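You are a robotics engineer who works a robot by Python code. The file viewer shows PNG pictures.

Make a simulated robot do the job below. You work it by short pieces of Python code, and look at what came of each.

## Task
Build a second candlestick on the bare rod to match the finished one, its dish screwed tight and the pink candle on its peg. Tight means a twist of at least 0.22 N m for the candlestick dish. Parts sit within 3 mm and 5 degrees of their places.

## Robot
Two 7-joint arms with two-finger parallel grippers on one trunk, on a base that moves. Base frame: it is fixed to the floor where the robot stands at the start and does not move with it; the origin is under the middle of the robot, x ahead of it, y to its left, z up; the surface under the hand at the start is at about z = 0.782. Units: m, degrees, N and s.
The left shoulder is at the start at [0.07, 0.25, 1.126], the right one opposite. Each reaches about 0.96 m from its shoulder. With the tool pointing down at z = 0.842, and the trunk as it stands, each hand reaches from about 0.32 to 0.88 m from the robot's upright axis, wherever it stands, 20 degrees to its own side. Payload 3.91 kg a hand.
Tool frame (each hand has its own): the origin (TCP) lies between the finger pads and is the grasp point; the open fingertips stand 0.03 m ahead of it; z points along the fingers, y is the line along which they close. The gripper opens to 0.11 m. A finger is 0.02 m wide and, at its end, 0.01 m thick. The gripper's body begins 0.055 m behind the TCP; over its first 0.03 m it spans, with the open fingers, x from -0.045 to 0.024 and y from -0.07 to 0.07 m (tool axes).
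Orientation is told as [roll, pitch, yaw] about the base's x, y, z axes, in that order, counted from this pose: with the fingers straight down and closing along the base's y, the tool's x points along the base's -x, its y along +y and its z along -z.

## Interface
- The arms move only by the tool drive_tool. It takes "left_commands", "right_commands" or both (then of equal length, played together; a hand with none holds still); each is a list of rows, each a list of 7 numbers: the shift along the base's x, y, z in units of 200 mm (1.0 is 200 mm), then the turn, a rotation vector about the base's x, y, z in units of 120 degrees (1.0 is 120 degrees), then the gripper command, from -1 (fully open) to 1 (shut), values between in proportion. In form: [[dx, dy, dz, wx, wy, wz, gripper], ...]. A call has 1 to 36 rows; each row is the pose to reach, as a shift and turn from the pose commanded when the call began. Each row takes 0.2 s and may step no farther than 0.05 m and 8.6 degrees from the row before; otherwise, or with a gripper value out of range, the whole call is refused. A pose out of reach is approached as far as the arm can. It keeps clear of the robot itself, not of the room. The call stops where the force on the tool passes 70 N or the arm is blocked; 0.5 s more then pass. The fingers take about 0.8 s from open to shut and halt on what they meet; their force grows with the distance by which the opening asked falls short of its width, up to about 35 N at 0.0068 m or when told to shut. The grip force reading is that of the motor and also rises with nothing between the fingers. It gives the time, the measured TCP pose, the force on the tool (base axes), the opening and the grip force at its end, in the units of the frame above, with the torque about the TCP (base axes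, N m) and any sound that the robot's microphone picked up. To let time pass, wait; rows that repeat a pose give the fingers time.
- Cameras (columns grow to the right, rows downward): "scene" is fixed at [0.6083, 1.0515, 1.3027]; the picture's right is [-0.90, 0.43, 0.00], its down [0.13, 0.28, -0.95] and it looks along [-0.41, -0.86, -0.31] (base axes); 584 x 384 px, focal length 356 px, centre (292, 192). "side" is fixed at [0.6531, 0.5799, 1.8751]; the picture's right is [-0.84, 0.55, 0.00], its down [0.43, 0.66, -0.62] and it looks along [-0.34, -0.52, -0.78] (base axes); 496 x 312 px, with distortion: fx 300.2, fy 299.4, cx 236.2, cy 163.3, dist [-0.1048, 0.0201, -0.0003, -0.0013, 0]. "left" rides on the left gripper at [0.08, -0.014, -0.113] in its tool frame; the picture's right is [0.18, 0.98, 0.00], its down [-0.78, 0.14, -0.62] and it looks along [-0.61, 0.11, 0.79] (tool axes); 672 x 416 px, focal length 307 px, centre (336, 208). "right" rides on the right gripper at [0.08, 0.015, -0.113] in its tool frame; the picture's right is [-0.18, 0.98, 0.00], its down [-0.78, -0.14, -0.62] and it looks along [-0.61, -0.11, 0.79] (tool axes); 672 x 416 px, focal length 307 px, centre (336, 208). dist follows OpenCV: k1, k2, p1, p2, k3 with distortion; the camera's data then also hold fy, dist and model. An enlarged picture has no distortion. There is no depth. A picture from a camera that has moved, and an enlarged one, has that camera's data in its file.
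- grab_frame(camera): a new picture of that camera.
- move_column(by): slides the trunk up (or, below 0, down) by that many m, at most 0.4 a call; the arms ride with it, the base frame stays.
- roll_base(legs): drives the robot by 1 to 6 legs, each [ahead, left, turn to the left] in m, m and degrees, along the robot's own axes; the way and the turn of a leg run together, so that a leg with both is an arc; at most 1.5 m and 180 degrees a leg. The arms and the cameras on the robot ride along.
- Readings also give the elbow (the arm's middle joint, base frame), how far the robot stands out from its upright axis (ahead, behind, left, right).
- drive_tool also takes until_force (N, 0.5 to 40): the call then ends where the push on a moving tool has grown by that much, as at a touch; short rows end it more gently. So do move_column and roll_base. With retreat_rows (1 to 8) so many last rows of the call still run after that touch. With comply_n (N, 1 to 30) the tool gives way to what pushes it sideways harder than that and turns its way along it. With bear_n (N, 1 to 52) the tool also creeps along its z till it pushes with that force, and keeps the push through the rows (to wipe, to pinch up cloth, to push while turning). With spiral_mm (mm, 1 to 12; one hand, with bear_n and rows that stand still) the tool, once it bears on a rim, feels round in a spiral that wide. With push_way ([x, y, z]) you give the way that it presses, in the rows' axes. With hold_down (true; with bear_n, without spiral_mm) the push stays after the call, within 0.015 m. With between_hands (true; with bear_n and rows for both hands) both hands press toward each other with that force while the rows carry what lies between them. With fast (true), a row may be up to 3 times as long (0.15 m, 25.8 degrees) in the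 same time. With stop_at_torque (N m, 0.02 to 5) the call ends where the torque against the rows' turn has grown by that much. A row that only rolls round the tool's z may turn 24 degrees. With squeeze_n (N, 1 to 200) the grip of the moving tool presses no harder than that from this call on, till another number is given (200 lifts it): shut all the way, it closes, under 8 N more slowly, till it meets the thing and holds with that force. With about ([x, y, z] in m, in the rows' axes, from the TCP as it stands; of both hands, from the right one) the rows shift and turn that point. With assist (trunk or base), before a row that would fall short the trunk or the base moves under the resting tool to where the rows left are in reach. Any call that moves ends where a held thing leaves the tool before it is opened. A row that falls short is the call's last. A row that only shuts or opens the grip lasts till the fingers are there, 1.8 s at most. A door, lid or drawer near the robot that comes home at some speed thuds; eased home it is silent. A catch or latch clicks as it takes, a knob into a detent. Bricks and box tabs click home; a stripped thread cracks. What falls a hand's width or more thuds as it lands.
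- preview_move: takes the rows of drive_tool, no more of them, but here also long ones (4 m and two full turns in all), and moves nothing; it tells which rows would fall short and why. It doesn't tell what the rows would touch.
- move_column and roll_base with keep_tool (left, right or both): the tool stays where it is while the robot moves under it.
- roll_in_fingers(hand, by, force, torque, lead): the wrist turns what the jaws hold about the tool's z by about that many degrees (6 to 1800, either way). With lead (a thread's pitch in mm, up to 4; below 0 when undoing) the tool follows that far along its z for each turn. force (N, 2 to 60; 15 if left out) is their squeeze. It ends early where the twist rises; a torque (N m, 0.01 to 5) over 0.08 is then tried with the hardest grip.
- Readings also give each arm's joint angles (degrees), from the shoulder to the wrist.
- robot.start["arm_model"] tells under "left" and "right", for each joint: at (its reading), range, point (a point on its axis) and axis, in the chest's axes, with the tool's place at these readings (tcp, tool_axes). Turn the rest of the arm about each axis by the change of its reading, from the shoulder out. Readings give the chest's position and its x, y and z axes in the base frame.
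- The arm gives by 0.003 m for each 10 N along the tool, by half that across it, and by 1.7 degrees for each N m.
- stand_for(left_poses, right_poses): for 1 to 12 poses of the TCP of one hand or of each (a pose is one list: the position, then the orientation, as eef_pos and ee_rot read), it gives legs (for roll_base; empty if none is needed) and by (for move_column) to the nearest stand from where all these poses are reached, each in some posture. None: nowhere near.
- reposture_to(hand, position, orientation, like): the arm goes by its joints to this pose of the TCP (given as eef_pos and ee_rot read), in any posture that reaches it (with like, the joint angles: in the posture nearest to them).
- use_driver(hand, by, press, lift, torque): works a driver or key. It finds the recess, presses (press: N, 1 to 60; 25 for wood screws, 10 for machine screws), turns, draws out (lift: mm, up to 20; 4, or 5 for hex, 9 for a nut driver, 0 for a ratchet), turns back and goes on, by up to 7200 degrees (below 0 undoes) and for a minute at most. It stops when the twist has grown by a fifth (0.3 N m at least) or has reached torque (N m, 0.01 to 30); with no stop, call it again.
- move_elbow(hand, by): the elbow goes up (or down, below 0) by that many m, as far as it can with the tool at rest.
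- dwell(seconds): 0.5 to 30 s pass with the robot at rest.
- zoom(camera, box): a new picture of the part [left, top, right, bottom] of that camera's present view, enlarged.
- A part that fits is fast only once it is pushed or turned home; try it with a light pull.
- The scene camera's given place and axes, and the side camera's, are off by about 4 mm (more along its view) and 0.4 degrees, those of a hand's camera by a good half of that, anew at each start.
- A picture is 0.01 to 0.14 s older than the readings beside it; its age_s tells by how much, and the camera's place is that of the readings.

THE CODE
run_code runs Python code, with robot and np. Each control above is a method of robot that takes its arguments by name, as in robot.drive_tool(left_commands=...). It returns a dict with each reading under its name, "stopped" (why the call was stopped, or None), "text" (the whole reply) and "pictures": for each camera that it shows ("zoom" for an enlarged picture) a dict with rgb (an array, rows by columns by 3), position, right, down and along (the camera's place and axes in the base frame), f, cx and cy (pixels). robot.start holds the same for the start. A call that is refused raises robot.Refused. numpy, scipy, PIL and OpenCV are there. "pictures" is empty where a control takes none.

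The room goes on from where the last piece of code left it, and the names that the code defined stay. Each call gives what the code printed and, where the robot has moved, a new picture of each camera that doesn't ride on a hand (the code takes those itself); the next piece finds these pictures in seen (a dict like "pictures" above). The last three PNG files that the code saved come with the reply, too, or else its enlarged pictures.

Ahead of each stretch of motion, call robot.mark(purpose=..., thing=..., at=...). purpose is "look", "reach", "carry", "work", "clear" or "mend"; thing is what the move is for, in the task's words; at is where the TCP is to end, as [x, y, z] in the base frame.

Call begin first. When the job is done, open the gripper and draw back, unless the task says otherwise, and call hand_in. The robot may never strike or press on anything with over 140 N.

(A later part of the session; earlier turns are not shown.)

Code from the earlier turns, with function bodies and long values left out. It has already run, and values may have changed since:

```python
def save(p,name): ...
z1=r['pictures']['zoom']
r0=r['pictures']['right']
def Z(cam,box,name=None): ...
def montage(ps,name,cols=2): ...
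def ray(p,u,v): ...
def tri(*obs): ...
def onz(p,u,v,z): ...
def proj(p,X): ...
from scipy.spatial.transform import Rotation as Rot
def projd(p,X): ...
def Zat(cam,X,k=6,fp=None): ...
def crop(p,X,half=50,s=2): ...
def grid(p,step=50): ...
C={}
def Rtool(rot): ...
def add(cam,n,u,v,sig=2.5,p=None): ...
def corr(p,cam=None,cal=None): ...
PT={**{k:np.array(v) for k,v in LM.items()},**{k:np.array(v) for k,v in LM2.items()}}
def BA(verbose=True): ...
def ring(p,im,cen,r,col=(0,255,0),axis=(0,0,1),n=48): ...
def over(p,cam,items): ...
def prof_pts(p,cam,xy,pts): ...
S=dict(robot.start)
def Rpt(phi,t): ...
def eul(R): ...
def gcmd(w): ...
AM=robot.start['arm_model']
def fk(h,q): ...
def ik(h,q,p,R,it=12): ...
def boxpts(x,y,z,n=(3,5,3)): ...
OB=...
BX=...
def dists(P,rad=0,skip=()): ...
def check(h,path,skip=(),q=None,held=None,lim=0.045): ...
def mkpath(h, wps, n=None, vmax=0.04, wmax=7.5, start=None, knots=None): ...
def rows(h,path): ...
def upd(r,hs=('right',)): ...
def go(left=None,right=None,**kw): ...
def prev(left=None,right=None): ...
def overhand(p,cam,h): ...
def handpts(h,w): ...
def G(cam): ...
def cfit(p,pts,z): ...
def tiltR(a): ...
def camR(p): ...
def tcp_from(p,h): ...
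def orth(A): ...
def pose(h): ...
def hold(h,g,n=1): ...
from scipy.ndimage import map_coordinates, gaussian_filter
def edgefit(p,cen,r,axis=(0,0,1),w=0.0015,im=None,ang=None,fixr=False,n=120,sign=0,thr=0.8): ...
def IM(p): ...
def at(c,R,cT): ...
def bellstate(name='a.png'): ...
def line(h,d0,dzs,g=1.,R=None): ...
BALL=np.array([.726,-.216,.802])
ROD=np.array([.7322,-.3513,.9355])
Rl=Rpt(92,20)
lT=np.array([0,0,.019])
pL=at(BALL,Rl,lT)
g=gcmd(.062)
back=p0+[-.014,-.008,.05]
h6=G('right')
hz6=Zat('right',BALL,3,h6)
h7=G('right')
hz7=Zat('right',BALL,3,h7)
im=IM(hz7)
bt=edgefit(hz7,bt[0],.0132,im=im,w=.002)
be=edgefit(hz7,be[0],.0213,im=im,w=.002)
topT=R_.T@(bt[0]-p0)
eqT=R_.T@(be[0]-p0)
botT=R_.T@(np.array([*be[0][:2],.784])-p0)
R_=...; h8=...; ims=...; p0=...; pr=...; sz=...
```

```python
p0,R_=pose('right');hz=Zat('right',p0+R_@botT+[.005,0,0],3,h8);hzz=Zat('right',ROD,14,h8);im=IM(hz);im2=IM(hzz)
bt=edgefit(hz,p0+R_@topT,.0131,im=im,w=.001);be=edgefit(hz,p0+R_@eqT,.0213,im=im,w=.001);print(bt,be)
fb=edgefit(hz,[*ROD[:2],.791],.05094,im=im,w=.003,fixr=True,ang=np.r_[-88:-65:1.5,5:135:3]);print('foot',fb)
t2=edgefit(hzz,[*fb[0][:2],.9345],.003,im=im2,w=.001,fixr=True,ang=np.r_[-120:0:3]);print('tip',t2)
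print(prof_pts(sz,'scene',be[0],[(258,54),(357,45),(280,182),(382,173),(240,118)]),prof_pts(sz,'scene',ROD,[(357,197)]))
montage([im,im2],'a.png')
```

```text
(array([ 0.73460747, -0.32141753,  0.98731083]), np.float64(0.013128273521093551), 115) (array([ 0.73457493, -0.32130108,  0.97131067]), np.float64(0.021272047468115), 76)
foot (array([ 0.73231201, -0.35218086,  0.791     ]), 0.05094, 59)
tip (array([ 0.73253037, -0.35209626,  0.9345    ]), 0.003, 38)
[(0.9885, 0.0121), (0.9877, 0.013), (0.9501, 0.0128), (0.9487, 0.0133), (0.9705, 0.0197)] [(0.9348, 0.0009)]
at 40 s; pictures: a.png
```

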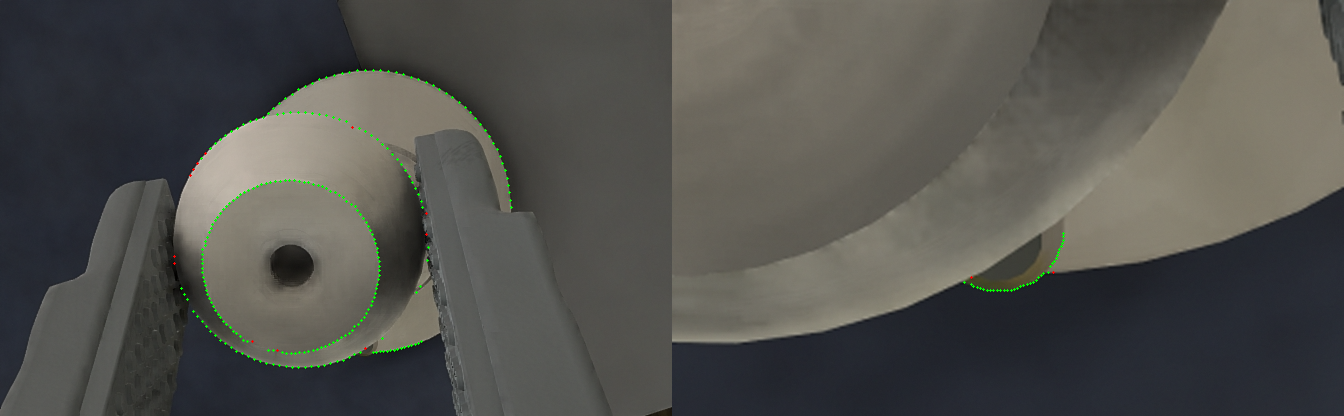

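```python
p0,R_=pose('right');topT=R_.T@(bt[0]-p0);eqT=R_.T@(be[0]-p0);botT=R_.T@(np.array([*be[0][:2],.9497])-p0)
d=t2[0]-be[0]
go(right=mkpath('right',[(p0+[d[0]*.85,d[1]*.85,-.003],R_,1),(p0+[d[0],d[1],-.009],R_,1)],n=5))
h=G('right');p0,R_=pose('right');hz=Zat('right',p0+R_@botT+[.005,0.01,0],3,h);im=IM(hz)
be=edgefit(hz,p0+R_@eqT,.0213,im=im,w=.001);fb=edgefit(hz,[*ROD[:2],.791],.05094,im=im,w=.003,fixr=True,ang=np.r_[-20:170:3]);print(be,fb)
d=(fb[0]-be[0])[:2];print('offset',d);ims=[im,Zat('scene',p0+R_@botT,12)]
if np.linalg.norm(d)<.0025 and fb[2]>35:
    D=(p0+R_@botT)[2]-.842
    dz=np.r_[-.003,-.006,-.009,np.arange(-.014,-D+.005,-.005),-D+.003,-D+.001,-D,-D-.001]
    go(right=line('right',d,dz),until_force=3)
    p0,R_=pose('right');print(p0+R_@botT)
    h=G('right');ims+=[Zat('right',p0+R_@eqT,3,h),Zat('scene',p0+R_@botT+[0,0,.02],8)]
montage(ims,'a.png')
```

```text
t 41.9 stopped: None {"right joints allow a turn about the tool's z of": [230.0, -110.0]}
right eef_pos=[0.7321, -0.3584, 0.9774] ee_rot=[-0.4, 20.1, -104.9] force=[0.3, -0.4, 0.4] wrist_torque=[0.04, -0.02, 0.06] grip_width=0.041 grasp_force=9.3 joint angles=[90.1, 46.8, -84.6, 66.8, -75.4, 83.6, -55.4] elbow=[0.3599, -0.524, 1.1293]
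(array([ 0.73235693, -0.35376352,  0.96322954]), np.float64(0.021055826493249677), 63) (array([ 0.73159125, -0.35296722,  0.791     ]), 0.05094, 61)
offset [-0.00076568  0.00079631]
t 47.5 stopped: stopped in row 24 (right hand): the force on the tool changed by as much as was asked; the commanded pose now lies on the row's line, as far along as the tool got {"right joints allow a turn about the tool's z of": [230.0, -110.0], 'stopped in row 24 (right hand)': "the force on the tool changed by as much as was asked; the commanded pose now lies on the row's line, as far along as the tool got"}
right eef_pos=[0.7317, -0.3571, 0.8797] ee_rot=[-0.4, 20.1, -104.8] force=[-0.9, -1.0, 0.5] wrist_torque=[-0.01, -0.01, 0.02] grip_width=0.041 grasp_force=9.0 joint angles=[82.8, 46.4, -87.3, 66.2, -76.3, 74.7, -58.4] elbow=[0.3603, -0.5292, 1.0901]
[ 0.73272996 -0.35140396  0.84245115]
at 48 s; pictures: scene, side, a.png
```

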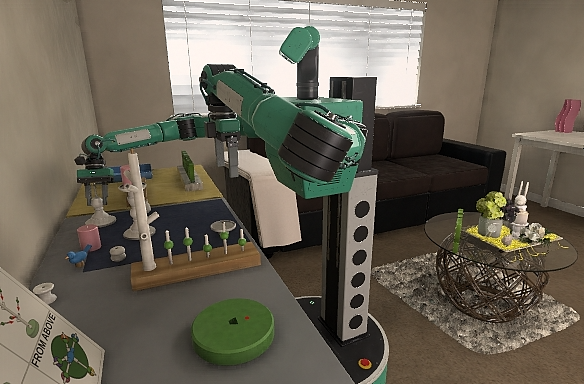

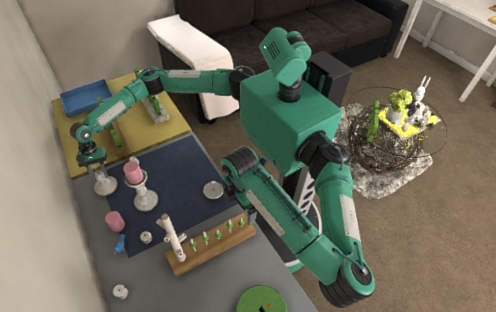

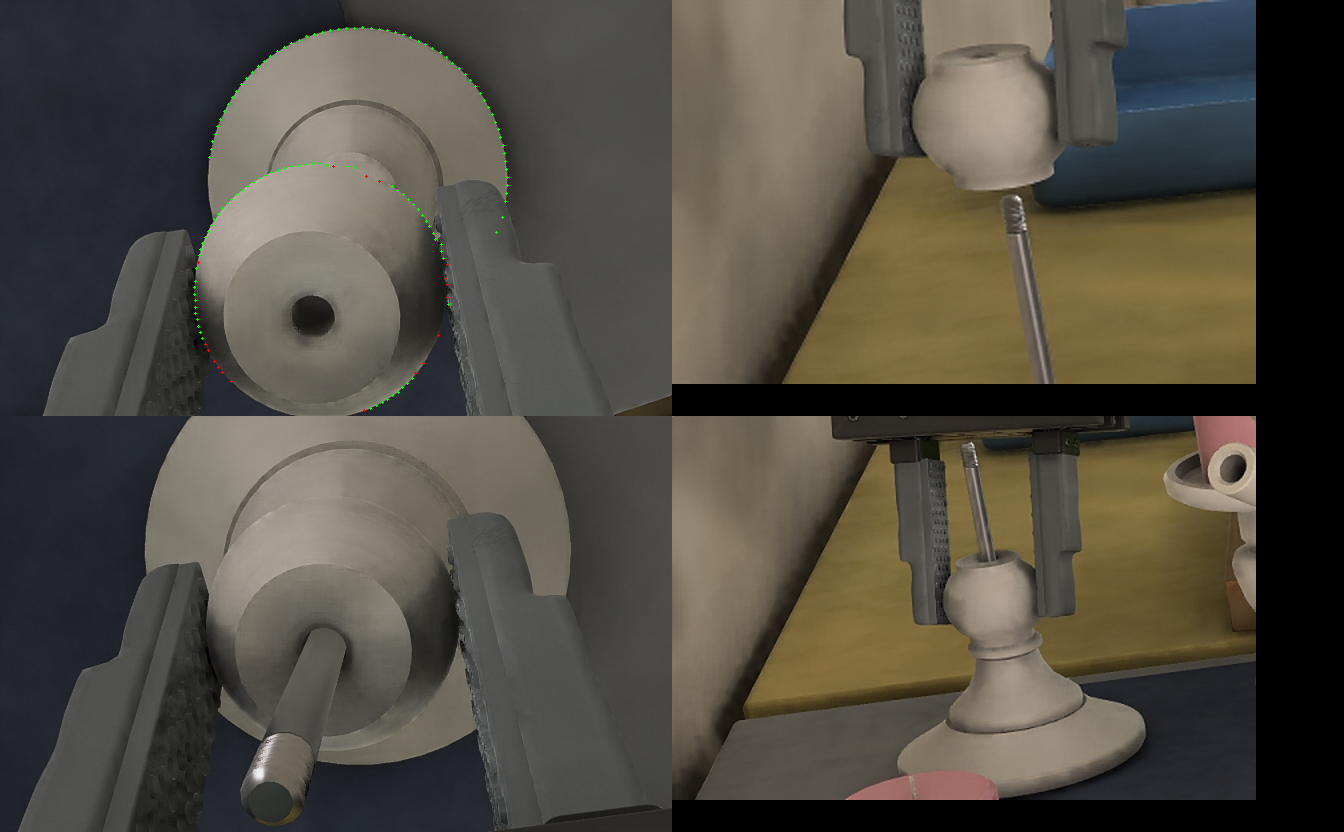

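```python
import time
OB['bell']=(ROD[:2],.021,.8,.881);OB.pop('ball',None)
VASE=np.array([.5755,-.4008,.7945])
tL,tR=30,25
vL=np.array([-.004,0,.024]);vR=np.array([0,0,.019])
RL0=Rpt(-52,tL);pL0=at(VASE,RL0,vL)
def rel(sgn): # right tool axes in left tool axes at the pass
    return Rpt(0,tL).T@Rot.from_euler('x',180,degrees=True).as_matrix()@Rpt(90*sgn,tR)
def follow(h,q,A,B,n=6):
    rv=Rot.from_matrix(B[1]@A[1].T).as_rotvec();tr=np.zeros(7);em=0
    for s in np.linspace(0,1,n+1)[1:]:
        q2,er=ik(h,q,A[0]+(B[0]-A[0])*s,Rot.from_rotvec(rv*s).as_matrix()@A[1],it=4);tr+=abs(q2-q);q=q2;em=max(em,er)
    return q,tr,em,np.degrees(np.linalg.norm(rv))
pl=mkpath('left',[([.44,-.08,1.06],Rpt(-120,12),-.6),(pL0+[-.02,.02,.10],RL0,gcmd(.07)),(pL0,RL0,gcmd(.07))],vmax=.045,wmax=8)
qL0=check('left',pl,skip=['vase'])
Rp=Rpt(55,tR);pP=at(ROD+[0,0,.05],Rp,vR);qR0,*_=follow('right',np.array(S['right_joint angles']),pose('right'),(pP,Rp))
def ev(x,sgn,full=False):
    c=x[:3];RL=Rot.from_rotvec(x[3:]).as_matrix()@RL0;RR=RL@rel(sgn)
    a=follow('left',qL0,(pL0,RL0),(at(c,RL,vL),RL));b=follow('right',qR0,(pP,Rp),(at(c,RR,vR),RR))
    w=np.array([1,1,1,1,.5,.5,.25]);J=a[1]@w+2*b[1]@w+a[3]+2*b[3]+2e4*(a[2]+b[2])
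    for h,q in(('left',a[0]),('right',b[0])):
        rg=np.array(AM[h]['range']);J+=15*np.maximum(18-np.minimum(q-rg[:,0],rg[:,1]-q),0).sum()
        pts=fk(h,q)[2];J+=5000*max(0,.97-pts[3:6,2].min())
    return (J,a,b,RL,RR) if full else J
rng=np.random.default_rng(0);best={};t0=time.time()
for sgn in(1,-1):
    x=np.array([.48,-.3,1.1,-1.57,0,0]);J=ev(x,sgn)
    for i in range(330):
        y=x+rng.normal(size=6)*np.array([.03,.03,.03,.35,.35,.35])*(1-i/380)*(rng.random(6)<.6);y[:3]=np.clip(y[:3],[.4,-.42,1.1],[.62,-.1,1.25]);Jy=ev(y,sgn)
        if Jy<J:x,J=y,Jy
    J,a,b,RL,RR=ev(x,sgn,True);best[sgn]=(x,RL,RR)
    print(sgn,round(J),x.round(2),'\n L',a[0].round(),round(a[3]),'z',RL[:,2].round(2),'x',RL[:,0].round(2),'\n R',b[0].round(),round(b[3]),'z',RR[:,2].round(2),'x',RR[:,0].round(2),time.time()-t0)
```

```text
left rows 34 q_end [ 170.  147.  147.  144. -164.  115.  -19.] elbow [0.03 0.46 0.79] ikerr 0.9877 | near: [('elbow', 'table', -66, 25), ('fore', 'table', -14, 25), ('fing', 'table', 4, 33), ('fing', 'ytable', 8, 33), ('fing', 'letters', 22, 33), ('wrist', 'pegs', 29, 25), ('body', 'fin_candle', 34, 20), ('fore', 'pegs', 37, 25), ('cam', 'letters', 41, 33)]
1 14413 [ 0.48 -0.29  1.1  -2.06 -0.19 -0.62] 
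 L [-66. 147.  59. 107. -93. -86.   9.] 124 z [-0.19 -0.54  0.82] x [0.38 0.73 0.57] 
 R [  71.   79.  -61.  108.  -27.   72. -145.] 112 z [-0.06  0.93 -0.35] x [-0.97  0.03  0.24] 3.1970133781433105
-1 17362 [ 0.41 -0.18  1.18 -1.74  0.81  1.44] 
 L [ 138.   -1. -101.  130. -142.   78. -115.] 137 z [ 0.84 -0.53 -0.16] x [ 0.4   0.78 -0.49] 
 R [114.  57. -99. 106. -11.  90. 133.] 153 z [-0.64  0.62 -0.46] x [-0.12 -0.67 -0.73] 6.614548683166504
at 48 s; pictures: none, as the robot has not moved
```

```python
def ik(h,q,p,R,it=12):
    q=np.array(q,float);rg=np.array(AM[h]['range'])
    for k in range(it+1):
        x,Rx,pts,axs=fk(h,q);er=np.r_[p-x,0.3*Rot.from_matrix(R@Rx.T).as_rotvec()]
        if np.linalg.norm(er)<2e-4 or k==it:break
        J=np.r_[np.cross(axs,x-pts).T,0.3*axs.T]
        for _ in range(2):
            dq=np.degrees(J.T@np.linalg.solve(J@J.T+1e-4*np.eye(6),er));bad=(q+dq<rg[:,0])|(q+dq>rg[:,1])
            if not bad.any():break
            J[:,bad]*=0.02
        dq*=min(1,20/max(abs(dq).max(),1e-9))
        q=np.clip(q+dq,rg[:,0],rg[:,1])
    return q,np.linalg.norm(er)
print(S['chest position'],S['left_joint angles'],S['trunk travel left (down, up)'])
q=np.array(S['left_joint angles'])
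for i,(p,R,g) in enumerate(pl):
    q,er=ik('left',q,p,R)
    if i%3==0: print(i,p.round(2),eul(R).round(),q.round(),round(er,4))
prev(left=pl)
```

```text
[0.0045, -0.0003, 1.1253] [102.8, 51.6, -72.7, 130.7, 114.4, -104.8, 83.5] [-0.561, 0.379]
0 [0.39 0.2  1.1 ] [0. 0. 0.] [ 103.   51.  -73.  131.  114. -105.   84.] 0.0
3 [0.39 0.17 1.1 ] [0. 1. 6.] [ 103.   47.  -75.  129.  114. -103.   92.] 0.0
6 [0.4  0.12 1.1 ] [-0.  4. 18.] [ 104.   39.  -77.  125.  115. -100.  108.] 0.0
9 [0.41 0.04 1.08] [-0.  7. 35.] [104.  28. -81. 117. 114. -94. 127.] 0.0
12 [ 0.43 -0.04  1.07] [ 0. 11. 52.] [104.  18. -84. 109. 112. -87. 144.] 0.0
15 [ 0.45 -0.12  1.05] [-0. 13. 67.] [103.   9. -87. 100. 108. -80. 159.] 0.0
18 [ 0.48 -0.2   1.03] [-2. 18. 88.] [ 127.   -7. -117.   90.  135.  -47.  165.] 0.0
21 [ 0.51 -0.29  0.99] [ -2.  25. 110.] [ 133.  -23. -131.   79.  156.  -31.  172.] 0.0174
24 [ 0.54 -0.35  0.95] [ -0.  29. 125.] [ 126.  -23. -135.   73.  164.  -24.  172.] 0.0941
27 [ 0.56 -0.38  0.89] [  0.  30. 128.] [ 115.  -23. -136.   65.  158.  -23.  172.] 0.1237
30 [ 0.57 -0.39  0.84] [  0.  30. 128.] [ 104.  -23. -135.   57.  151.  -24.  172.] 0.1307
33 [ 0.57 -0.39  0.82] [  0.  30. 128.] [  98.  -23. -134.   52.  145.  -25.  172.] 0.1307
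preview: left hand would fall short: row 21, 22, 23, 24, 25, 26, 27, 28, 29, 30, 31, 32, 33, 34 (row 21: the arm would meet the robot's body; short by 0.007 m and 2.0 degrees; no clear posture reaches the last pose from here; it does with the base 0.0 m ahead and -0.1 to the left; it does with the tool turned by [-14.0, 1.0, -5.0] degrees about the base axes; with assist the robot looks for a place from which the rows are in reach)
at 48 s; pictures: scene, side
```

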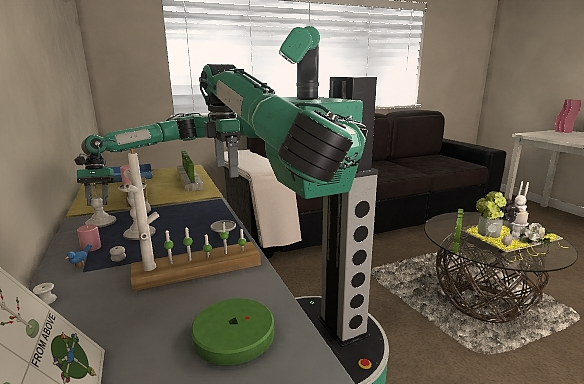

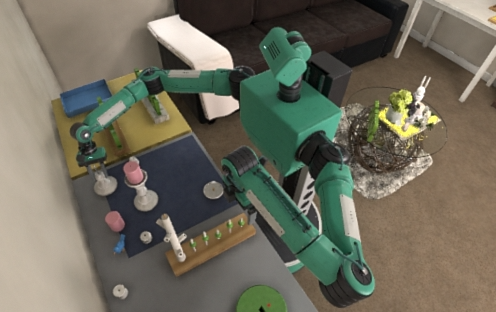

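```python
w1=Z('side',[130,0,340,300]);w1['cam']='side';w2=Z('scene',[210,150,400,384]);w2['cam']='scene';w3=Z('side',[140,0,280,160]);w3['cam']='side';w4=Z('scene',[190,140,330,270]);w4['cam']='scene'
i1=grid(w1);ring(corr(w1),i1,[0,0,.28],.29);ring(corr(w1),i1,[0,-.18,.28],.29,(255,255,0))
i2=grid(w2);ring(corr(w2),i2,[0,0,.28],.29);ring(corr(w2),i2,[0,-.18,.28],.29,(255,255,0))
montage([i1,i2,grid(w3),grid(w4)],'a.png')
```

```text
at 48 s; pictures: a.png
```

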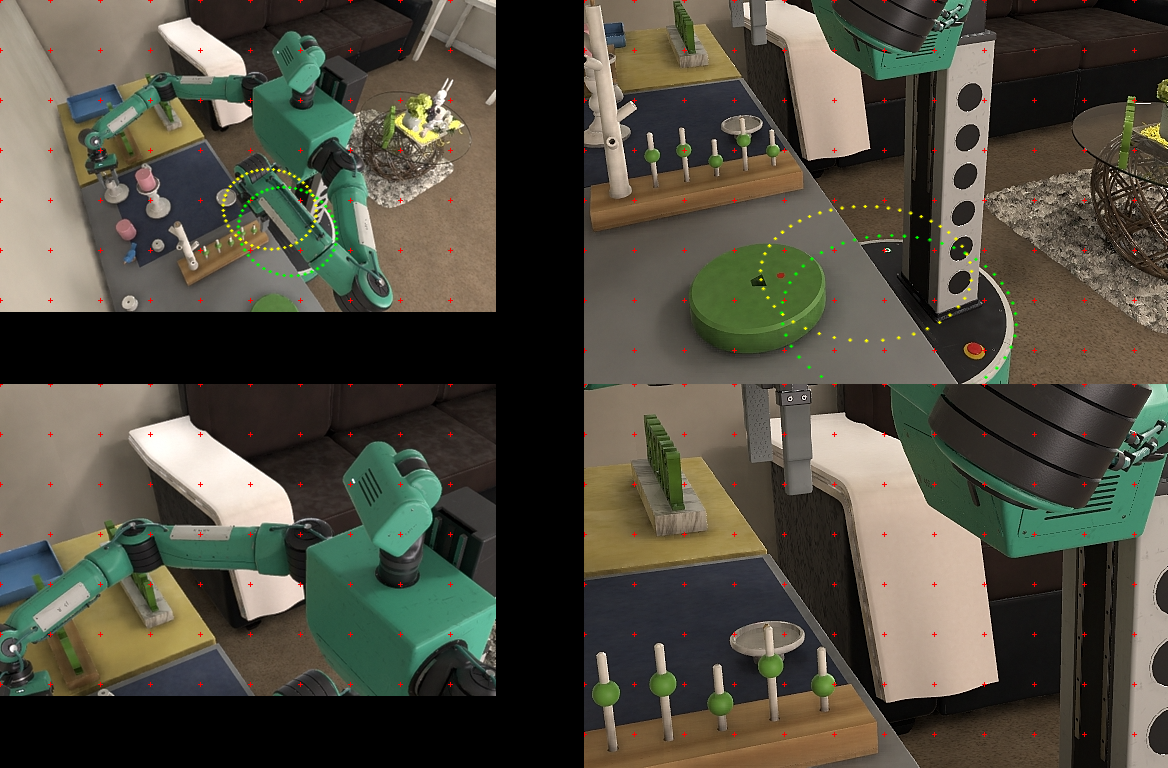

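```python
print('table corner',tri((corr(w4),766-584,556-384),(corr(w3),218,645-384)),'towel',tri((corr(w4),888-584,702-384),(corr(w3),247,621-384)))
print('letters2 top',tri((corr(w4),672-584,450-384),(corr(w3),141,577-384)))
print('wood base near corners',[tri((corr(r0,'right'),*a),(corr(z1,'side'),*b)) for a,b in[((266,147),(176,22)),((272,196),(136,42))]])
print('letter end',tri((corr(r0,'right'),250,208),(corr(w3),63,640-384)))
OB['vase']=(VASE[:2],.023,.782,.828)
chest0=list(S['chest position']);DY=-.18
pl_now=pose('left');pr_now=pose('right')
S['chest position']=(np.array(chest0)+[0,DY,0]).tolist()
tL,tR=-22,25
vL=np.array([.002,0,.0245]);vR=np.array([0,0,.019])
RL0=Rpt(152,tL);pL0=at(VASE,RL0,vL)
pl=mkpath('left',[([.43,-.2,1.04],Rpt(165,-12),-.6),(pL0+[-.02,.01,.08],RL0,gcmd(.07)),(pL0,RL0,gcmd(.07))],vmax=.045,wmax=8,start=(pl_now[0]+[0,DY,0],pl_now[1],-1))
qL0=check('left',pl,skip=['vase'],lim=.06)
Rp=Rpt(45,tR);pP=at(ROD+[0,0,.05],Rp,vR);qR0,*_=follow('right',np.array(S['right_joint angles']),(pr_now[0]+[0,DY,0],pr_now[1]),(pP,Rp));print(qR0.round())
for sgn in(1,-1):
  for rep in range(3):
    x=np.array([.48,-.35,1.1,-1.57,0,0])+np.r_[0,0,0,rng.normal(size=3)*.6*(rep>0)];J=ev(x,sgn)
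    for i in range(500):
        y=x+rng.normal(size=6)*np.array([.03,.03,.03,.35,.35,.35])*(1-i/560)*(rng.random(6)<.6);y[:3]=np.clip(y[:3],[.4,-.45,1.08],[.62,-.3,1.22]);Jy=ev(y,sgn)
        if Jy<J:x,J=y,Jy
    J,a,b,RL,RR=ev(x,sgn,True);best[sgn,rep]=(x,RL,RR)
    print(sgn,rep,round(J),x.round(2),'\n L',a[0].round(),round(a[3]),'z',RL[:,2].round(2),'x',RL[:,0].round(2),'\n R',b[0].round(),round(b[3]),'z',RR[:,2].round(2),'x',RR[:,0].round(2))
S['chest position']=chest0
```

```text
table corner (array([ 0.2493, -0.4356,  0.7779]), [1.3, 1.3]) towel (array([-0.1761, -1.0981,  0.1288]), [4.3, 4.3])
letters2 top (array([ 0.3424, -0.6614,  0.9022]), [4.6, 4.6])
wood base near corners [(array([ 0.5595, -0.4898,  0.8006]), [3.4, 3.4]), (array([ 0.6463, -0.5032,  0.7931]), [8.0, 8.0])]
letter end (array([ 0.597 , -0.5081,  0.9179]), [12.3, 12.3])
left rows 20 q_end [  81.   -8. -100.   77.   63.  -68.   64.] elbow [ 0.46 -0.    1.06] ikerr 0.0002 | near: [('fing', 'ytable', 2, 19), ('fing', 'table', 4, 19), ('fing', 'letters', 12, 19), ('body', 'letters', 19, 19), ('box', 'letters', 26, 19), ('elbow', 'branches', 31, 11), ('fore', 'fin_candle', 39, 19), ('elbow', 'fin_candle', 42, 19), ('elbow', 'tree', 46, 10), ('flange', 'letters', 46, 19), ('fore', 'fin_dish', 49, 19), ('body', 'ytable', 56, 19), ('elbow', 'fin_dish', 56, 19)]
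[ 94.  38. -89.  83. -87.  69.   0.]
1 0 531 [ 0.58 -0.3   1.17 -1.27 -1.97  0.04] 
 L [  84.    5. -106.   91.  -76.  -95.  133.] 134 z [ 0.37 -0.16  0.91] x [ 0.73 -0.56 -0.4 ] 
 R [ 98.  39. -75.  82. -42.  91.  12.] 46 z [-0.32  0.67 -0.67] x [0.78 0.58 0.21]
1 1 699 [ 0.62 -0.3   1.16 -2.22 -0.04 -0.17] 
 L [ 66.  18. -76.  91.  65.  42.  73.] 128 z [ 0.21 -0.64  0.74] x [-0.81 -0.53 -0.23] 
 R [109.  45. -85. 101. -74.  69. 126.] 114 z [ 0.33  0.48 -0.81] x [ 0.44 -0.84 -0.32]
1 2 694 [ 0.62 -0.3   1.22 -2.25 -0.21 -0.34] 
 L [ 70.  15. -74.  87.  61.  46.  71.] 131 z [ 0.11 -0.58  0.81] x [-0.73 -0.6  -0.34] 
 R [113.  44. -82. 100. -77.  71. 121.] 106 z [ 0.44  0.46 -0.77] x [ 0.54 -0.82 -0.18]
-1 0 774 [ 0.57 -0.43  1.19 -1.37  0.87 -0.37] 
 L [ 70.  -4. -47.  69. 129. -61.  23.] 95 z [-0.41 -0.91  0.1 ] x [-0.91  0.39 -0.14] 
 R [  74.   79.  -75.  125. -101.  -21.   -2.] 88 z [0.62 0.69 0.38] x [-0.38 -0.16  0.91]
-1 1 580 [ 0.62 -0.44  1.22 -1.76  1.77  0.82] 
 L [ 66.  -0. -57.  85. 106.  -8. 118.] 150 z [ 0.22 -0.9   0.38] x [-0.39  0.28  0.88] 
 R [ 97.  63. -69.  94. -51.  66.  17.] 50 z [ 0.33  0.8  -0.5 ] x [0.84 0.   0.55]
-1 2 581 [ 0.62 -0.45  1.21 -1.78  1.76  0.83] 
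 L [ 66.   0. -58.  85. 105.  -6. 119.] 151 z [ 0.24 -0.89  0.39] x [-0.39  0.28  0.88] 
 R [ 96.  63. -69.  94. -51.  67.  15.] 49 z [ 0.31  0.8  -0.51] x [0.84 0.02 0.54]
at 48 s; pictures: none, as the robot has not moved
```

```python
DY=-.16
BX['letters']=([.565,-.9,.78],[.645,-.495,.925]);BX['ytable']=([.24,-1.2,.7],[.87,-.46,.79]);BX['letters2']=([.3,-1.0,.78],[.4,-.58,.92])
OB['branches']=(np.array([.597,.135]),.062,.88,.99);OB['branches2']=(np.array([.62,.135]),.05,.99,1.09)
_,RLh,RRh=best[1,0];cH=np.array([.54,-.37,1.17])
aL=RL0.T@np.array([0,0,-1.]);aH=RLh@aL;print('vase axis at pass',aH.round(2))
pRpre=at(cH+aH*.075,RRh,vR);g=gcmd(.072)
p0,R_=pose('right')
pr=mkpath('right',[(p0+[-.006,-.018,.085],R_,g),(pRpre-[0,DY,0],RRh,g)],start=(p0,R_,g),vmax=.042)
qr=check('right',pr,skip=['bell','foot','foot2']);prev(right=pr)
S['chest position']=(np.array(chest0)+[0,DY,0]).tolist()
def slerp(A,B,s): return Rot.from_rotvec(Rot.from_matrix(B@A.T).as_rotvec()*s).as_matrix()@A
Rm=slerp(RL0,RLh,.5)
pl2=mkpath('left',[(pL0+[0,0,.05],RL0,1),(at([.59,-.40,1.02],Rm,vL),Rm,1),(at(cH,RLh,vL),RLh,1)],start=(pL0,RL0,1),wmax=7)
check('left',pl2,q=qL0,skip=['vase'],lim=.06)
q=qL0
for i,(p,R,g_) in enumerate(pl2):
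    q,er=ik('left',q,p,R)
    if i%3==0: print(i,p.round(2),q.round(),round(er,4),fk('left',q)[2][[3,5]].round(2).tolist())
S['chest position']=chest0
print(robot.stand_for(left_poses=[[*pL0,*eul(RL0)],[*at(cH,RLh,vL),*eul(RLh)]])['text'])
```

```text
vase axis at pass [ 0.62 -0.36  0.7 ]
right rows 18 q_end [106.  46. -79.  73. -36. 104.   4.] elbow [ 0.35 -0.52  1.21] ikerr 0.0001 | near: [('body', 'rod', 8, 0), ('fing', 'rod', 30, 2)]
preview: every row is in reach
left rows 37 q_end [  87.   -8. -110.   85.  -68. -101.  129.] elbow [0.46 0.01 1.1 ] ikerr 0.0002 | near: [('fing', 'table', 6, 0), ('fing', 'ytable', 30, 0), ('fore', 'fin_candle', 40, 2), ('body', 'letters', 44, 0), ('elbow', 'fin_candle', 44, 0), ('elbow', 'branches2', 47, 19), ('fore', 'fin_dish', 51, 0), ('elbow', 'tree', 56, 18), ('elbow', 'fin_dish', 58, 0)]
0 [ 0.57 -0.4   0.82] [  81.  -11. -100.   73.   64.  -68.   63.] 0.0 [[0.46, -0.0, 1.06], [0.5, -0.36, 0.99]]
3 [ 0.57 -0.4   0.85] [ 83. -10. -98.  75.  65. -70.  63.] 0.0002 [[0.46, 0.0, 1.08], [0.5, -0.36, 1.02]]
6 [ 0.57 -0.4   0.89] [ 86. -10. -96.  77.  67. -72.  63.] 0.0001 [[0.46, 0.0, 1.1], [0.5, -0.36, 1.06]]
9 [ 0.57 -0.4   0.93] [ 90.  -7. -95.  84.  60. -71.  70.] 0.0 [[0.47, 0.02, 1.12], [0.48, -0.35, 1.09]]
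12 [ 0.57 -0.39  0.96] [ 91.  -4. -97.  94.  41. -68.  84.] 0.0 [[0.47, 0.05, 1.13], [0.44, -0.32, 1.08]]
15 [ 0.57 -0.39  0.99] [  89.   -2. -100.  100.   14.  -70.   98.] 0.0 [[0.47, 0.06, 1.12], [0.41, -0.3, 1.05]]
18 [ 0.57 -0.39  1.02] [  87.   -1. -103.  102.   -7.  -73.  107.] 0.0 [[0.47, 0.06, 1.1], [0.4, -0.29, 1.02]]
21 [ 0.57 -0.38  1.05] [  87.   -1. -104.  101.  -22.  -77.  112.] 0.0 [[0.47, 0.06, 1.1], [0.41, -0.29, 1.01]]
24 [ 0.56 -0.38  1.08] [  86.   -2. -106.   99.  -37.  -83.  118.] 0.0 [[0.47, 0.06, 1.09], [0.41, -0.3, 0.99]]
27 [ 0.55 -0.37  1.11] [  86.   -4. -108.   94.  -51.  -89.  123.] 0.0 [[0.47, 0.04, 1.09], [0.42, -0.31, 0.98]]
30 [ 0.54 -0.37  1.13] [  87.   -6. -109.   89.  -61.  -95.  126.] 0.0 [[0.46, 0.03, 1.1], [0.44, -0.32, 0.97]]
33 [ 0.53 -0.37  1.14] [  87.   -8. -110.   86.  -67.  -99.  128.] 0.0002 [[0.46, 0.02, 1.1], [0.46, -0.33, 0.97]]
36 [ 0.53 -0.36  1.15] [  87.   -8. -110.   85.  -68. -101.  129.] 0.0 [[0.46, 0.01, 1.1], [0.46, -0.34, 0.97]]
legs: [[0.15, -0.075, 0.0]]
by: 0.0
at 48 s; pictures: scene, side
```

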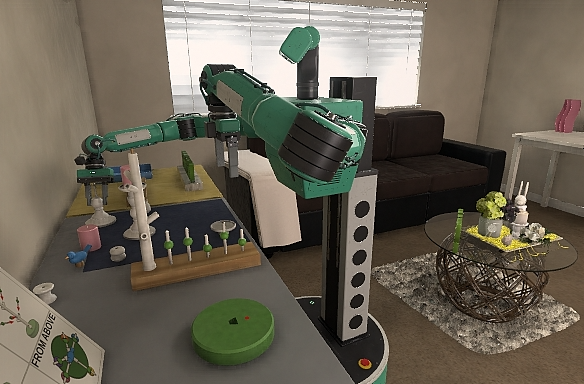

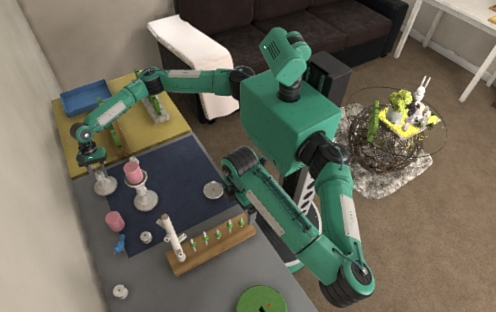

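```python
robot.mark(purpose='clear',thing='ball bead',at=pr[-1][0].tolist())
go(right=hold('right',g)+pr)
pl=mkpath('left',[([.45,-.22,1.03],Rpt(163,-14),-.6),(pL0+[-.008,.004,.05],RL0,gcmd(.07)),(pL0,RL0,gcmd(.07))],vmax=.045,wmax=8,start=(pose('left')[0]+[0,DY,0],pose('left')[1],-1))
sh=lambda path:[(p-[0,DY,0],R,g) for p,R,g in path]
prev(left=sh(pl));prev(left=sh(pl[::2]+pl2[::2]))
montage([G('right'),Zat('scene',ROD-[0,0,.07],6)],'a.png')
```

```text
t 51.9 stopped: None {"right joints allow a turn about the tool's z of": [190.0, -190.0]}
right eef_pos=[0.5908, -0.2485, 1.2358] ee_rot=[-46.5, 12.5, -143.4] force=[-0.3, 0.0, -0.4] wrist_torque=[-0.01, 0.02, 0.01] grip_width=0.0718 grasp_force=0.1 joint angles=[105.7, 46.6, -78.2, 74.7, -36.2, 102.8, 5.2] elbow=[0.3459, -0.5299, 1.2066]
preview: every row is in reach
preview: every row is in reach
at 52 s; pictures: scene, side, a.png
```

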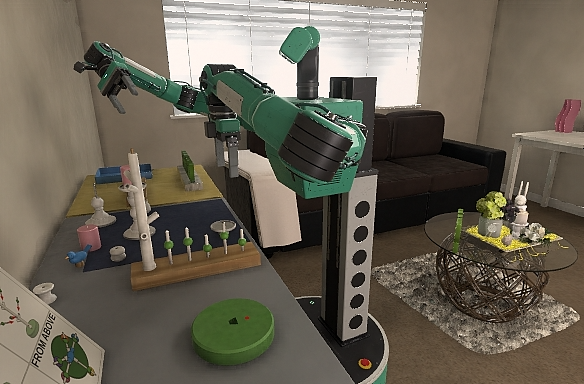

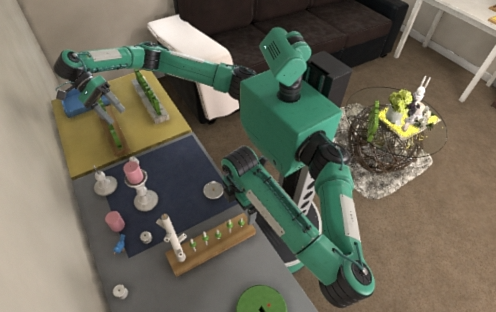

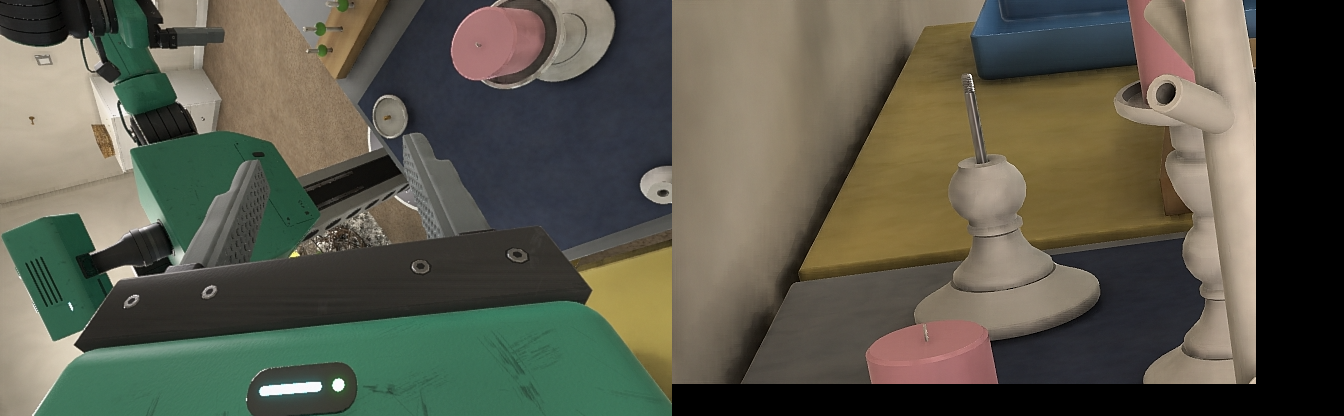

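```python
h9=G('right');hv9=Zat('right',PT['vase'],6,h9);hd9=Zat('right',PT['peg'],8,h9);hw9=Zat('right',PT['fwick'],6,h9)
robot.mark(purpose='reach',thing='vase-shaped bead',at=pL0.tolist())
r=upd(robot.roll_base(legs=[[0,DY,0]]),('left','right'));print(r['robot x, y, heading'],r['chest position'])
pl=mkpath('left',[([.45,-.22,1.03],Rpt(163,-14),-.6),(pL0+[-.006,.003,.045],RL0,gcmd(.07))],vmax=.045,wmax=8)
q=check('left',pl,skip=['vase'],lim=.06);check('left',[(pL0,RL0,gcmd(.07))],q=q,skip=['vase'],lim=.06);prev(left=pl)
```

```text
t 54.0 stopped: None {}
left eef_pos=[0.3878, 0.0407, 1.1007] ee_rot=[0.1, 0.0, -0.1] force=[-0.5, 0.1, -0.6] wrist_torque=[-0.02, -0.02, 0.0] grip_width=0.1102 grasp_force=0.0 joint angles=[102.8, 51.6, -72.7, 130.7, 114.4, -104.9, 83.5] elbow=[0.3243, 0.3916, 1.1888]
right eef_pos=[0.5915, -0.4071, 1.235] ee_rot=[-46.5, 12.5, -143.3] force=[-0.9, 0.4, 0.3] wrist_torque=[0.01, 0.0, 0.0] grip_width=0.0718 grasp_force=0.1 joint angles=[105.6, 46.6, -78.2, 74.6, -36.2, 102.8, 5.2] elbow=[0.3483, -0.6868, 1.2081]
[-0.003, -0.1583, -0.2] [0.0045, -0.1602, 1.1248]
left rows 17 q_end [ 85. -10. -98.  77.  66. -71.  64.] elbow [0.46 0.01 1.09] ikerr 0.0001 | near: [('elbow', 'tree', 44, 9), ('fore', 'fin_candle', 46, 16), ('fing', 'ytable', 47, 16), ('fing', 'table', 49, 16), ('body', 'letters', 50, 16), ('fing', 'letters', 50, 16), ('elbow', 'fin_candle', 52, 16), ('elbow', 'branches2', 55, 11)]
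left rows 1 q_end [  81.  -11. -100.   73.   64.  -68.   63.] elbow [ 0.46 -0.    1.06] ikerr 0.0 | near: [('fing', 'table', 4, 0), ('fing', 'ytable', 12, 0), ('fore', 'fin_candle', 41, 0), ('body', 'letters', 44, 0), ('elbow', 'fin_candle', 44, 0), ('fing', 'letters', 47, 0), ('fore', 'fin_dish', 50, 0), ('elbow', 'fin_dish', 58, 0)]
preview: every row is in reach
at 54 s; pictures: scene, side, 184_zoom.png, 185_zoom.png, 186_zoom.png
```

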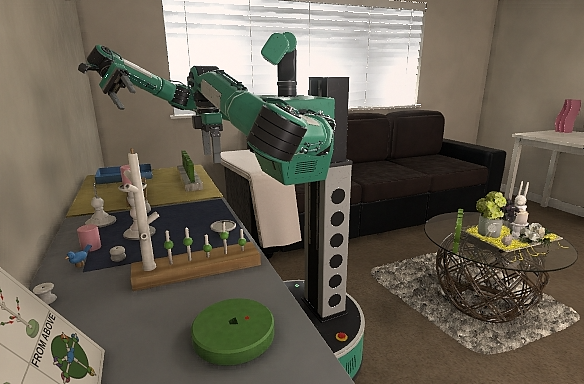

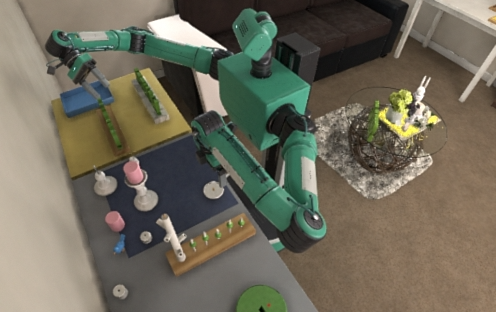

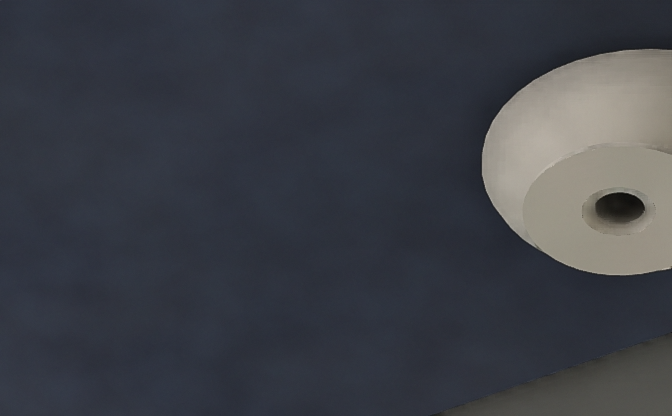

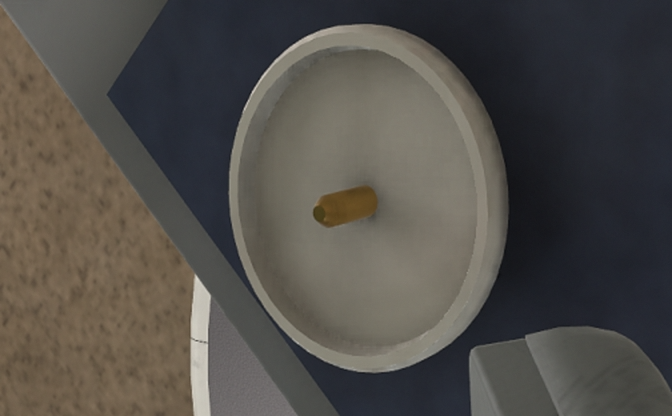

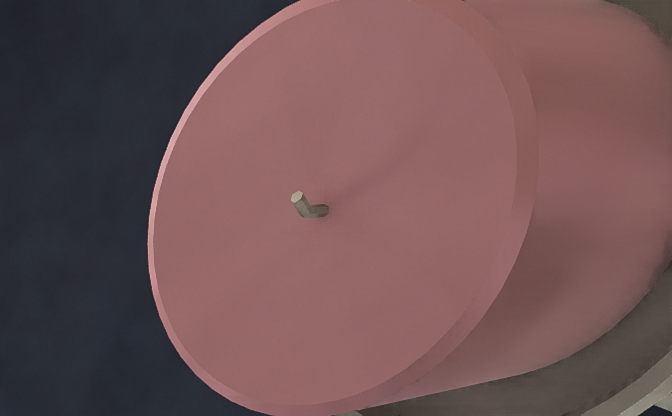

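```python
go(left=pl)
l1=G('left');lv=Zat('left',VASE+[0,0,.015],3,l1);im=IM(lv)
vt=edgefit(lv,[*VASE[:2],.8265],.013,im=im,w=.004);print(vt)
montage([l1,grid({'rgb':im})],'a.png')
```

```text
t 58.3 stopped: None {"left joints allow a turn about the tool's z of": [240.0, -130.0]}
left eef_pos=[0.5635, -0.3948, 0.864] ee_rot=[0.0, -21.8, -27.7] force=[-0.3, 0.0, -0.2] wrist_torque=[0.01, 0.0, 0.0] grip_width=0.0711 grasp_force=0.0 joint angles=[85.4, -9.3, -97.1, 77.5, 66.9, -72.2, 63.8] elbow=[0.4618, 0.0046, 1.0879]
(array([ 0.57493452, -0.399592  ,  0.8265    ]), np.float64(0.013112255290103382), 113)
at 58 s; pictures: scene, side, a.png
```

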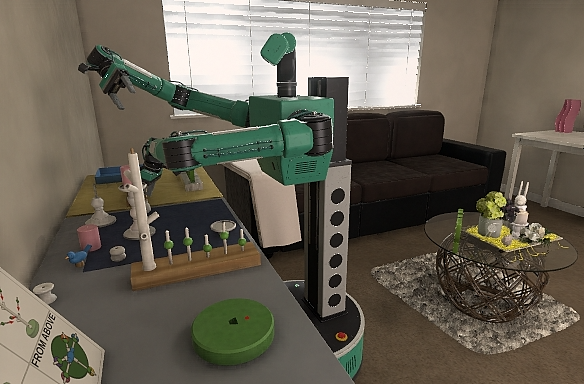

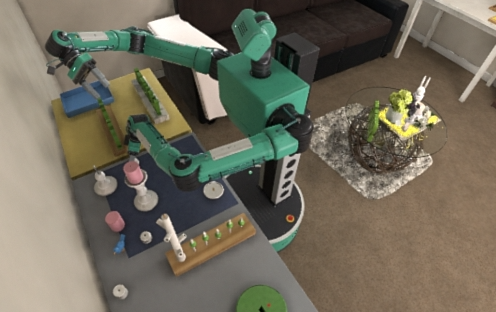

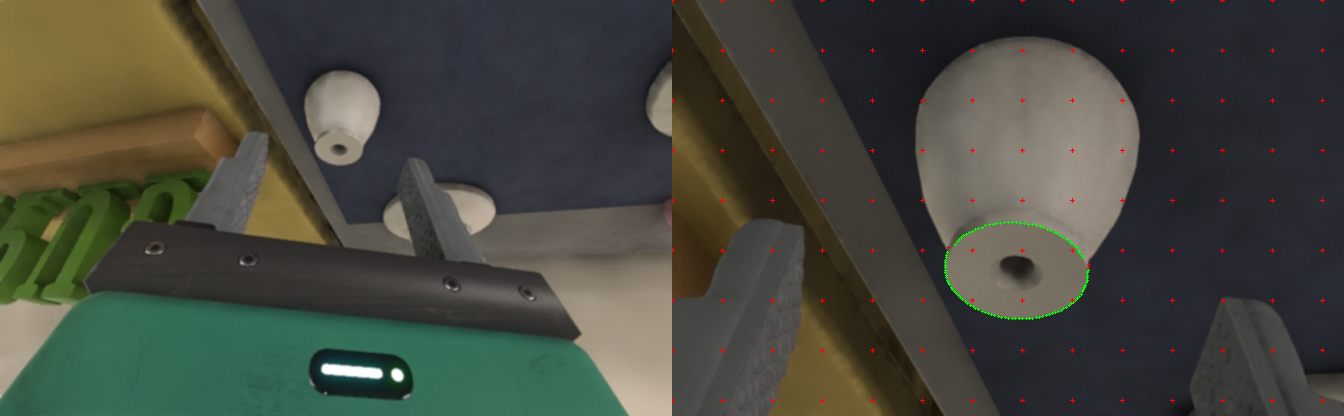

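```python
gimg=gaussian_filter(IM(lv).astype(float)[:,:,0],1);q=corr(lv);t=np.linspace(0,2*np.pi,120)
out=[]
for z in np.arange(.779,.828,.002):
    rr=0
    for r_ in np.arange(.005,.027,.0001):
        uv=proj(q,np.c_[vt[0][0]+r_*np.cos(t),vt[0][1]+r_*np.sin(t),z+0*t])
        ok=(map_coordinates(gimg,[uv[:,1],uv[:,0]],order=1)>52)|(np.hypot(uv[:,0]-345,uv[:,1]-268)<40)
        if ok.mean()<.98:break
        rr=r_
    out.append((round(float(z),3),round(float(rr)*1000,1)))
print(out);print(pose('left')[0],S['left_eef_pos'])
print(tri((q,*proj(q,vt[0])),(corr(hv9),618,211),(corr(C['right','vase']),82,149)))
```

```text
[(0.779, 15.0), (0.781, 16.4), (0.783, 17.8), (0.785, 19.3), (0.787, 20.6), (0.789, 21.6), (0.791, 22.4), (0.793, 22.6), (0.795, 22.4), (0.797, 22.2), (0.799, 21.7), (0.801, 21.2), (0.803, 20.7), (0.805, 20.2), (0.807, 19.7), (0.809, 18.8), (0.811, 17.9), (0.813, 17.0), (0.815, 16.1), (0.817, 15.1), (0.819, 14.3), (0.821, 13.7), (0.823, 13.3), (0.825, 13.3), (0.827, 12.9)]
[ 0.56511665 -0.39350694  0.86396404] [0.5635, -0.3948, 0.864]
(array([ 0.5757, -0.4012,  0.8257]), [1.3, 0.7, 0.6])
at 58 s; pictures: none, as the robot has not moved
```

```python
VASE=np.array([*(vt[0][:2]+[.0003,-.0002]),.7927]);pL0=at(VASE,RL0,vL)
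go(left=mkpath('left',[(pL0,RL0,gcmd(.07))],n=9),until_force=3)
l2=G('left');lv=Zat('left',VASE+[0,0,.015],2.4,l2);im=IM(lv)
vt=edgefit(lv,[*VASE[:2],.8262],.013,im=im,w=.004);p0,R_=pose('left');rg_=R_.T@(vt[0]-[0,0,.0335]-p0);print(vt,'ring in tool',rg_,p0);ims=[im]
if np.linalg.norm(rg_-vL)<.003 and vt[2]>60:
    go(left=hold('left',1.),squeeze_n=7)
    l3=G('left');lv=Zat('left',VASE+[0,0,.015],2.4,l3);im=IM(lv)
    vt=edgefit(lv,vt[0],.013,im=im,w=.003);p0,R_=pose('left');print(vt,'ring in tool',R_.T@(vt[0]-[0,0,.0335]-p0));ims+=[im]
montage(ims,'a.png')
```

```text
t 60.8 stopped: None {"left joints allow a turn about the tool's z of": [240.0, -130.0]}
left eef_pos=[0.5684, -0.3986, 0.8158] ee_rot=[0.2, -21.8, -28.4] force=[0.0, 0.6, -0.6] wrist_torque=[0.02, 0.0, 0.02] grip_width=0.0711 grasp_force=0.0 joint angles=[81.4, -10.3, -100.1, 74.1, 64.2, -68.4, 62.9] elbow=[0.4553, -0.0015, 1.0637]
(array([ 0.57386447, -0.40064368,  0.8262    ]), np.float64(0.013147571123597), 113) ring in tool [ 0.00179927 -0.00055999  0.02442015] [ 0.56761253 -0.39662753  0.81603835]
t 63.3 stopped: None {'left_mean force': [0.2, 0.08, -0.17], 'right_mean force': [-0.07, -0.02, 0.07], "left joints allow a turn about the tool's z of": [240.0, -130.0]}
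left eef_pos=[0.5679, -0.3988, 0.8156] ee_rot=[-0.1, -21.9, -28.2] force=[-0.7, -0.6, 0.5] wrist_torque=[-0.01, -0.01, 0.01] grip_width=0.0438 grasp_force=8.7 joint angles=[81.3, -10.2, -100.0, 74.2, 64.0, -68.4, 63.0] elbow=[0.456, 0.0027, 1.0638]
(array([ 0.5720379 , -0.40107625,  0.8262    ]), np.float64(0.012912637835191879), 115) ring in tool [ 0.0031993  -0.0015762   0.02248778]
at 63 s; pictures: scene, side, a.png
```

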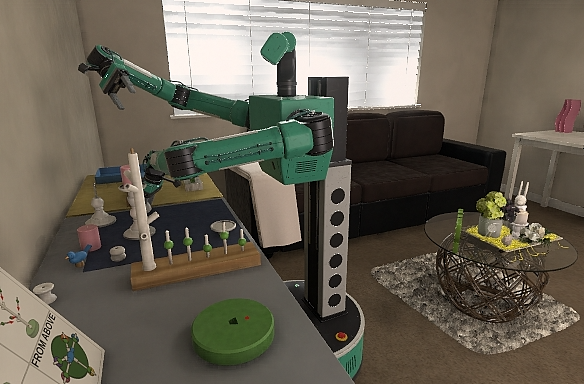

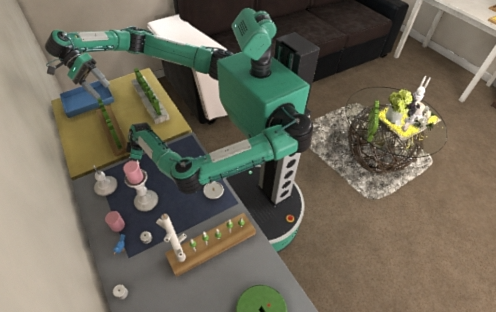

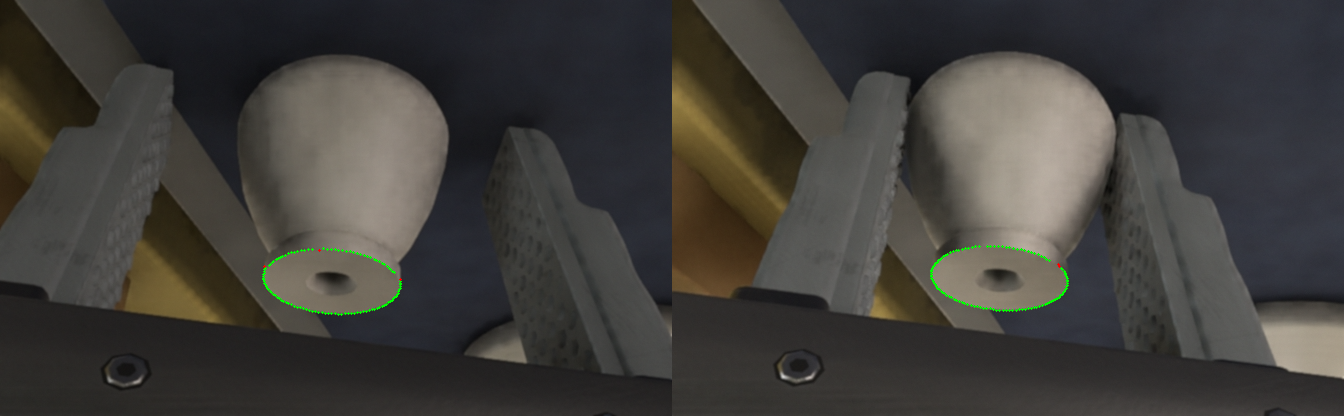

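```python
p0,R_=pose('left');topL=R_.T@(vt[0]-p0);aL=R_.T@np.array([0,0,-1.])
pl2=mkpath('left',[(p0+[0,0,.05],slerp(R_,RLh,.03),1),(at([.585,-.40,1.02],Rm,vL),Rm,1),(at(cH,RLh,vL),RLh,1)],wmax=7.5,knots=[0,.12,.56,1])
check('left',pl2,skip=['vase'],lim=.05);prev(left=pl2)
robot.mark(purpose='carry',thing='vase-shaped bead, turned over for the other hand',at=pl2[-1][0].tolist())
go(left=pl2)
p0,R_=pose('left');l4=G('left');lv=Zat('left',p0+R_@(topL+aL*.0185),2.4,l4);im=IM(lv)
vt=edgefit(lv,p0+R_@topL,.013,axis=R_@aL,im=im,w=.003);print(vt,R_.T@(vt[0]-p0)-topL)
aH=R_@aL;wide=vt[0]+aH*.044
h10=G('right');hz=Zat('right',wide,3,h10);im2=IM(hz);ring(corr(hz),im2,wide,.016,axis=aH);ring(corr(hz),im2,wide-aH*.0105,.0226,axis=aH)
montage([im,im2,Zat('scene',cH,4),Zat('side',cH,4)],'a.png')
```

```text
left rows 32 q_end [  88.   -8. -110.   85.  -68. -101.  129.] elbow [0.46 0.01 1.1 ] ikerr 0.0002 | near: [('fing', 'table', 2, 0), ('fing', 'ytable', 29, 0), ('fore', 'fin_candle', 40, 2), ('elbow', 'fin_candle', 44, 0), ('body', 'letters', 45, 0), ('elbow', 'branches2', 47, 17), ('fore', 'fin_dish', 49, 0)]
preview: every row is in reach
t 70.3 stopped: None {"left joints allow a turn about the tool's z of": [310.0, -40.0]}
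left eef_pos=[0.5311, -0.3649, 1.1488] ee_rot=[-174.5, -23.2, 142.4] force=[-0.2, 0.4, 0.5] wrist_torque=[-0.02, 0.02, -0.01] grip_width=0.0438 grasp_force=8.3 joint angles=[84.6, -7.0, -106.5, 86.0, -72.0, -97.4, 126.8] elbow=[0.4629, 0.0233, 1.0785]
(array([ 0.51911195, -0.35843225,  1.14280337]), np.float64(0.012926753180382576), 104) [ 4.59107398e-04 -7.39517113e-05 -1.84732079e-04]
at 70 s; pictures: scene, side, a.png
```

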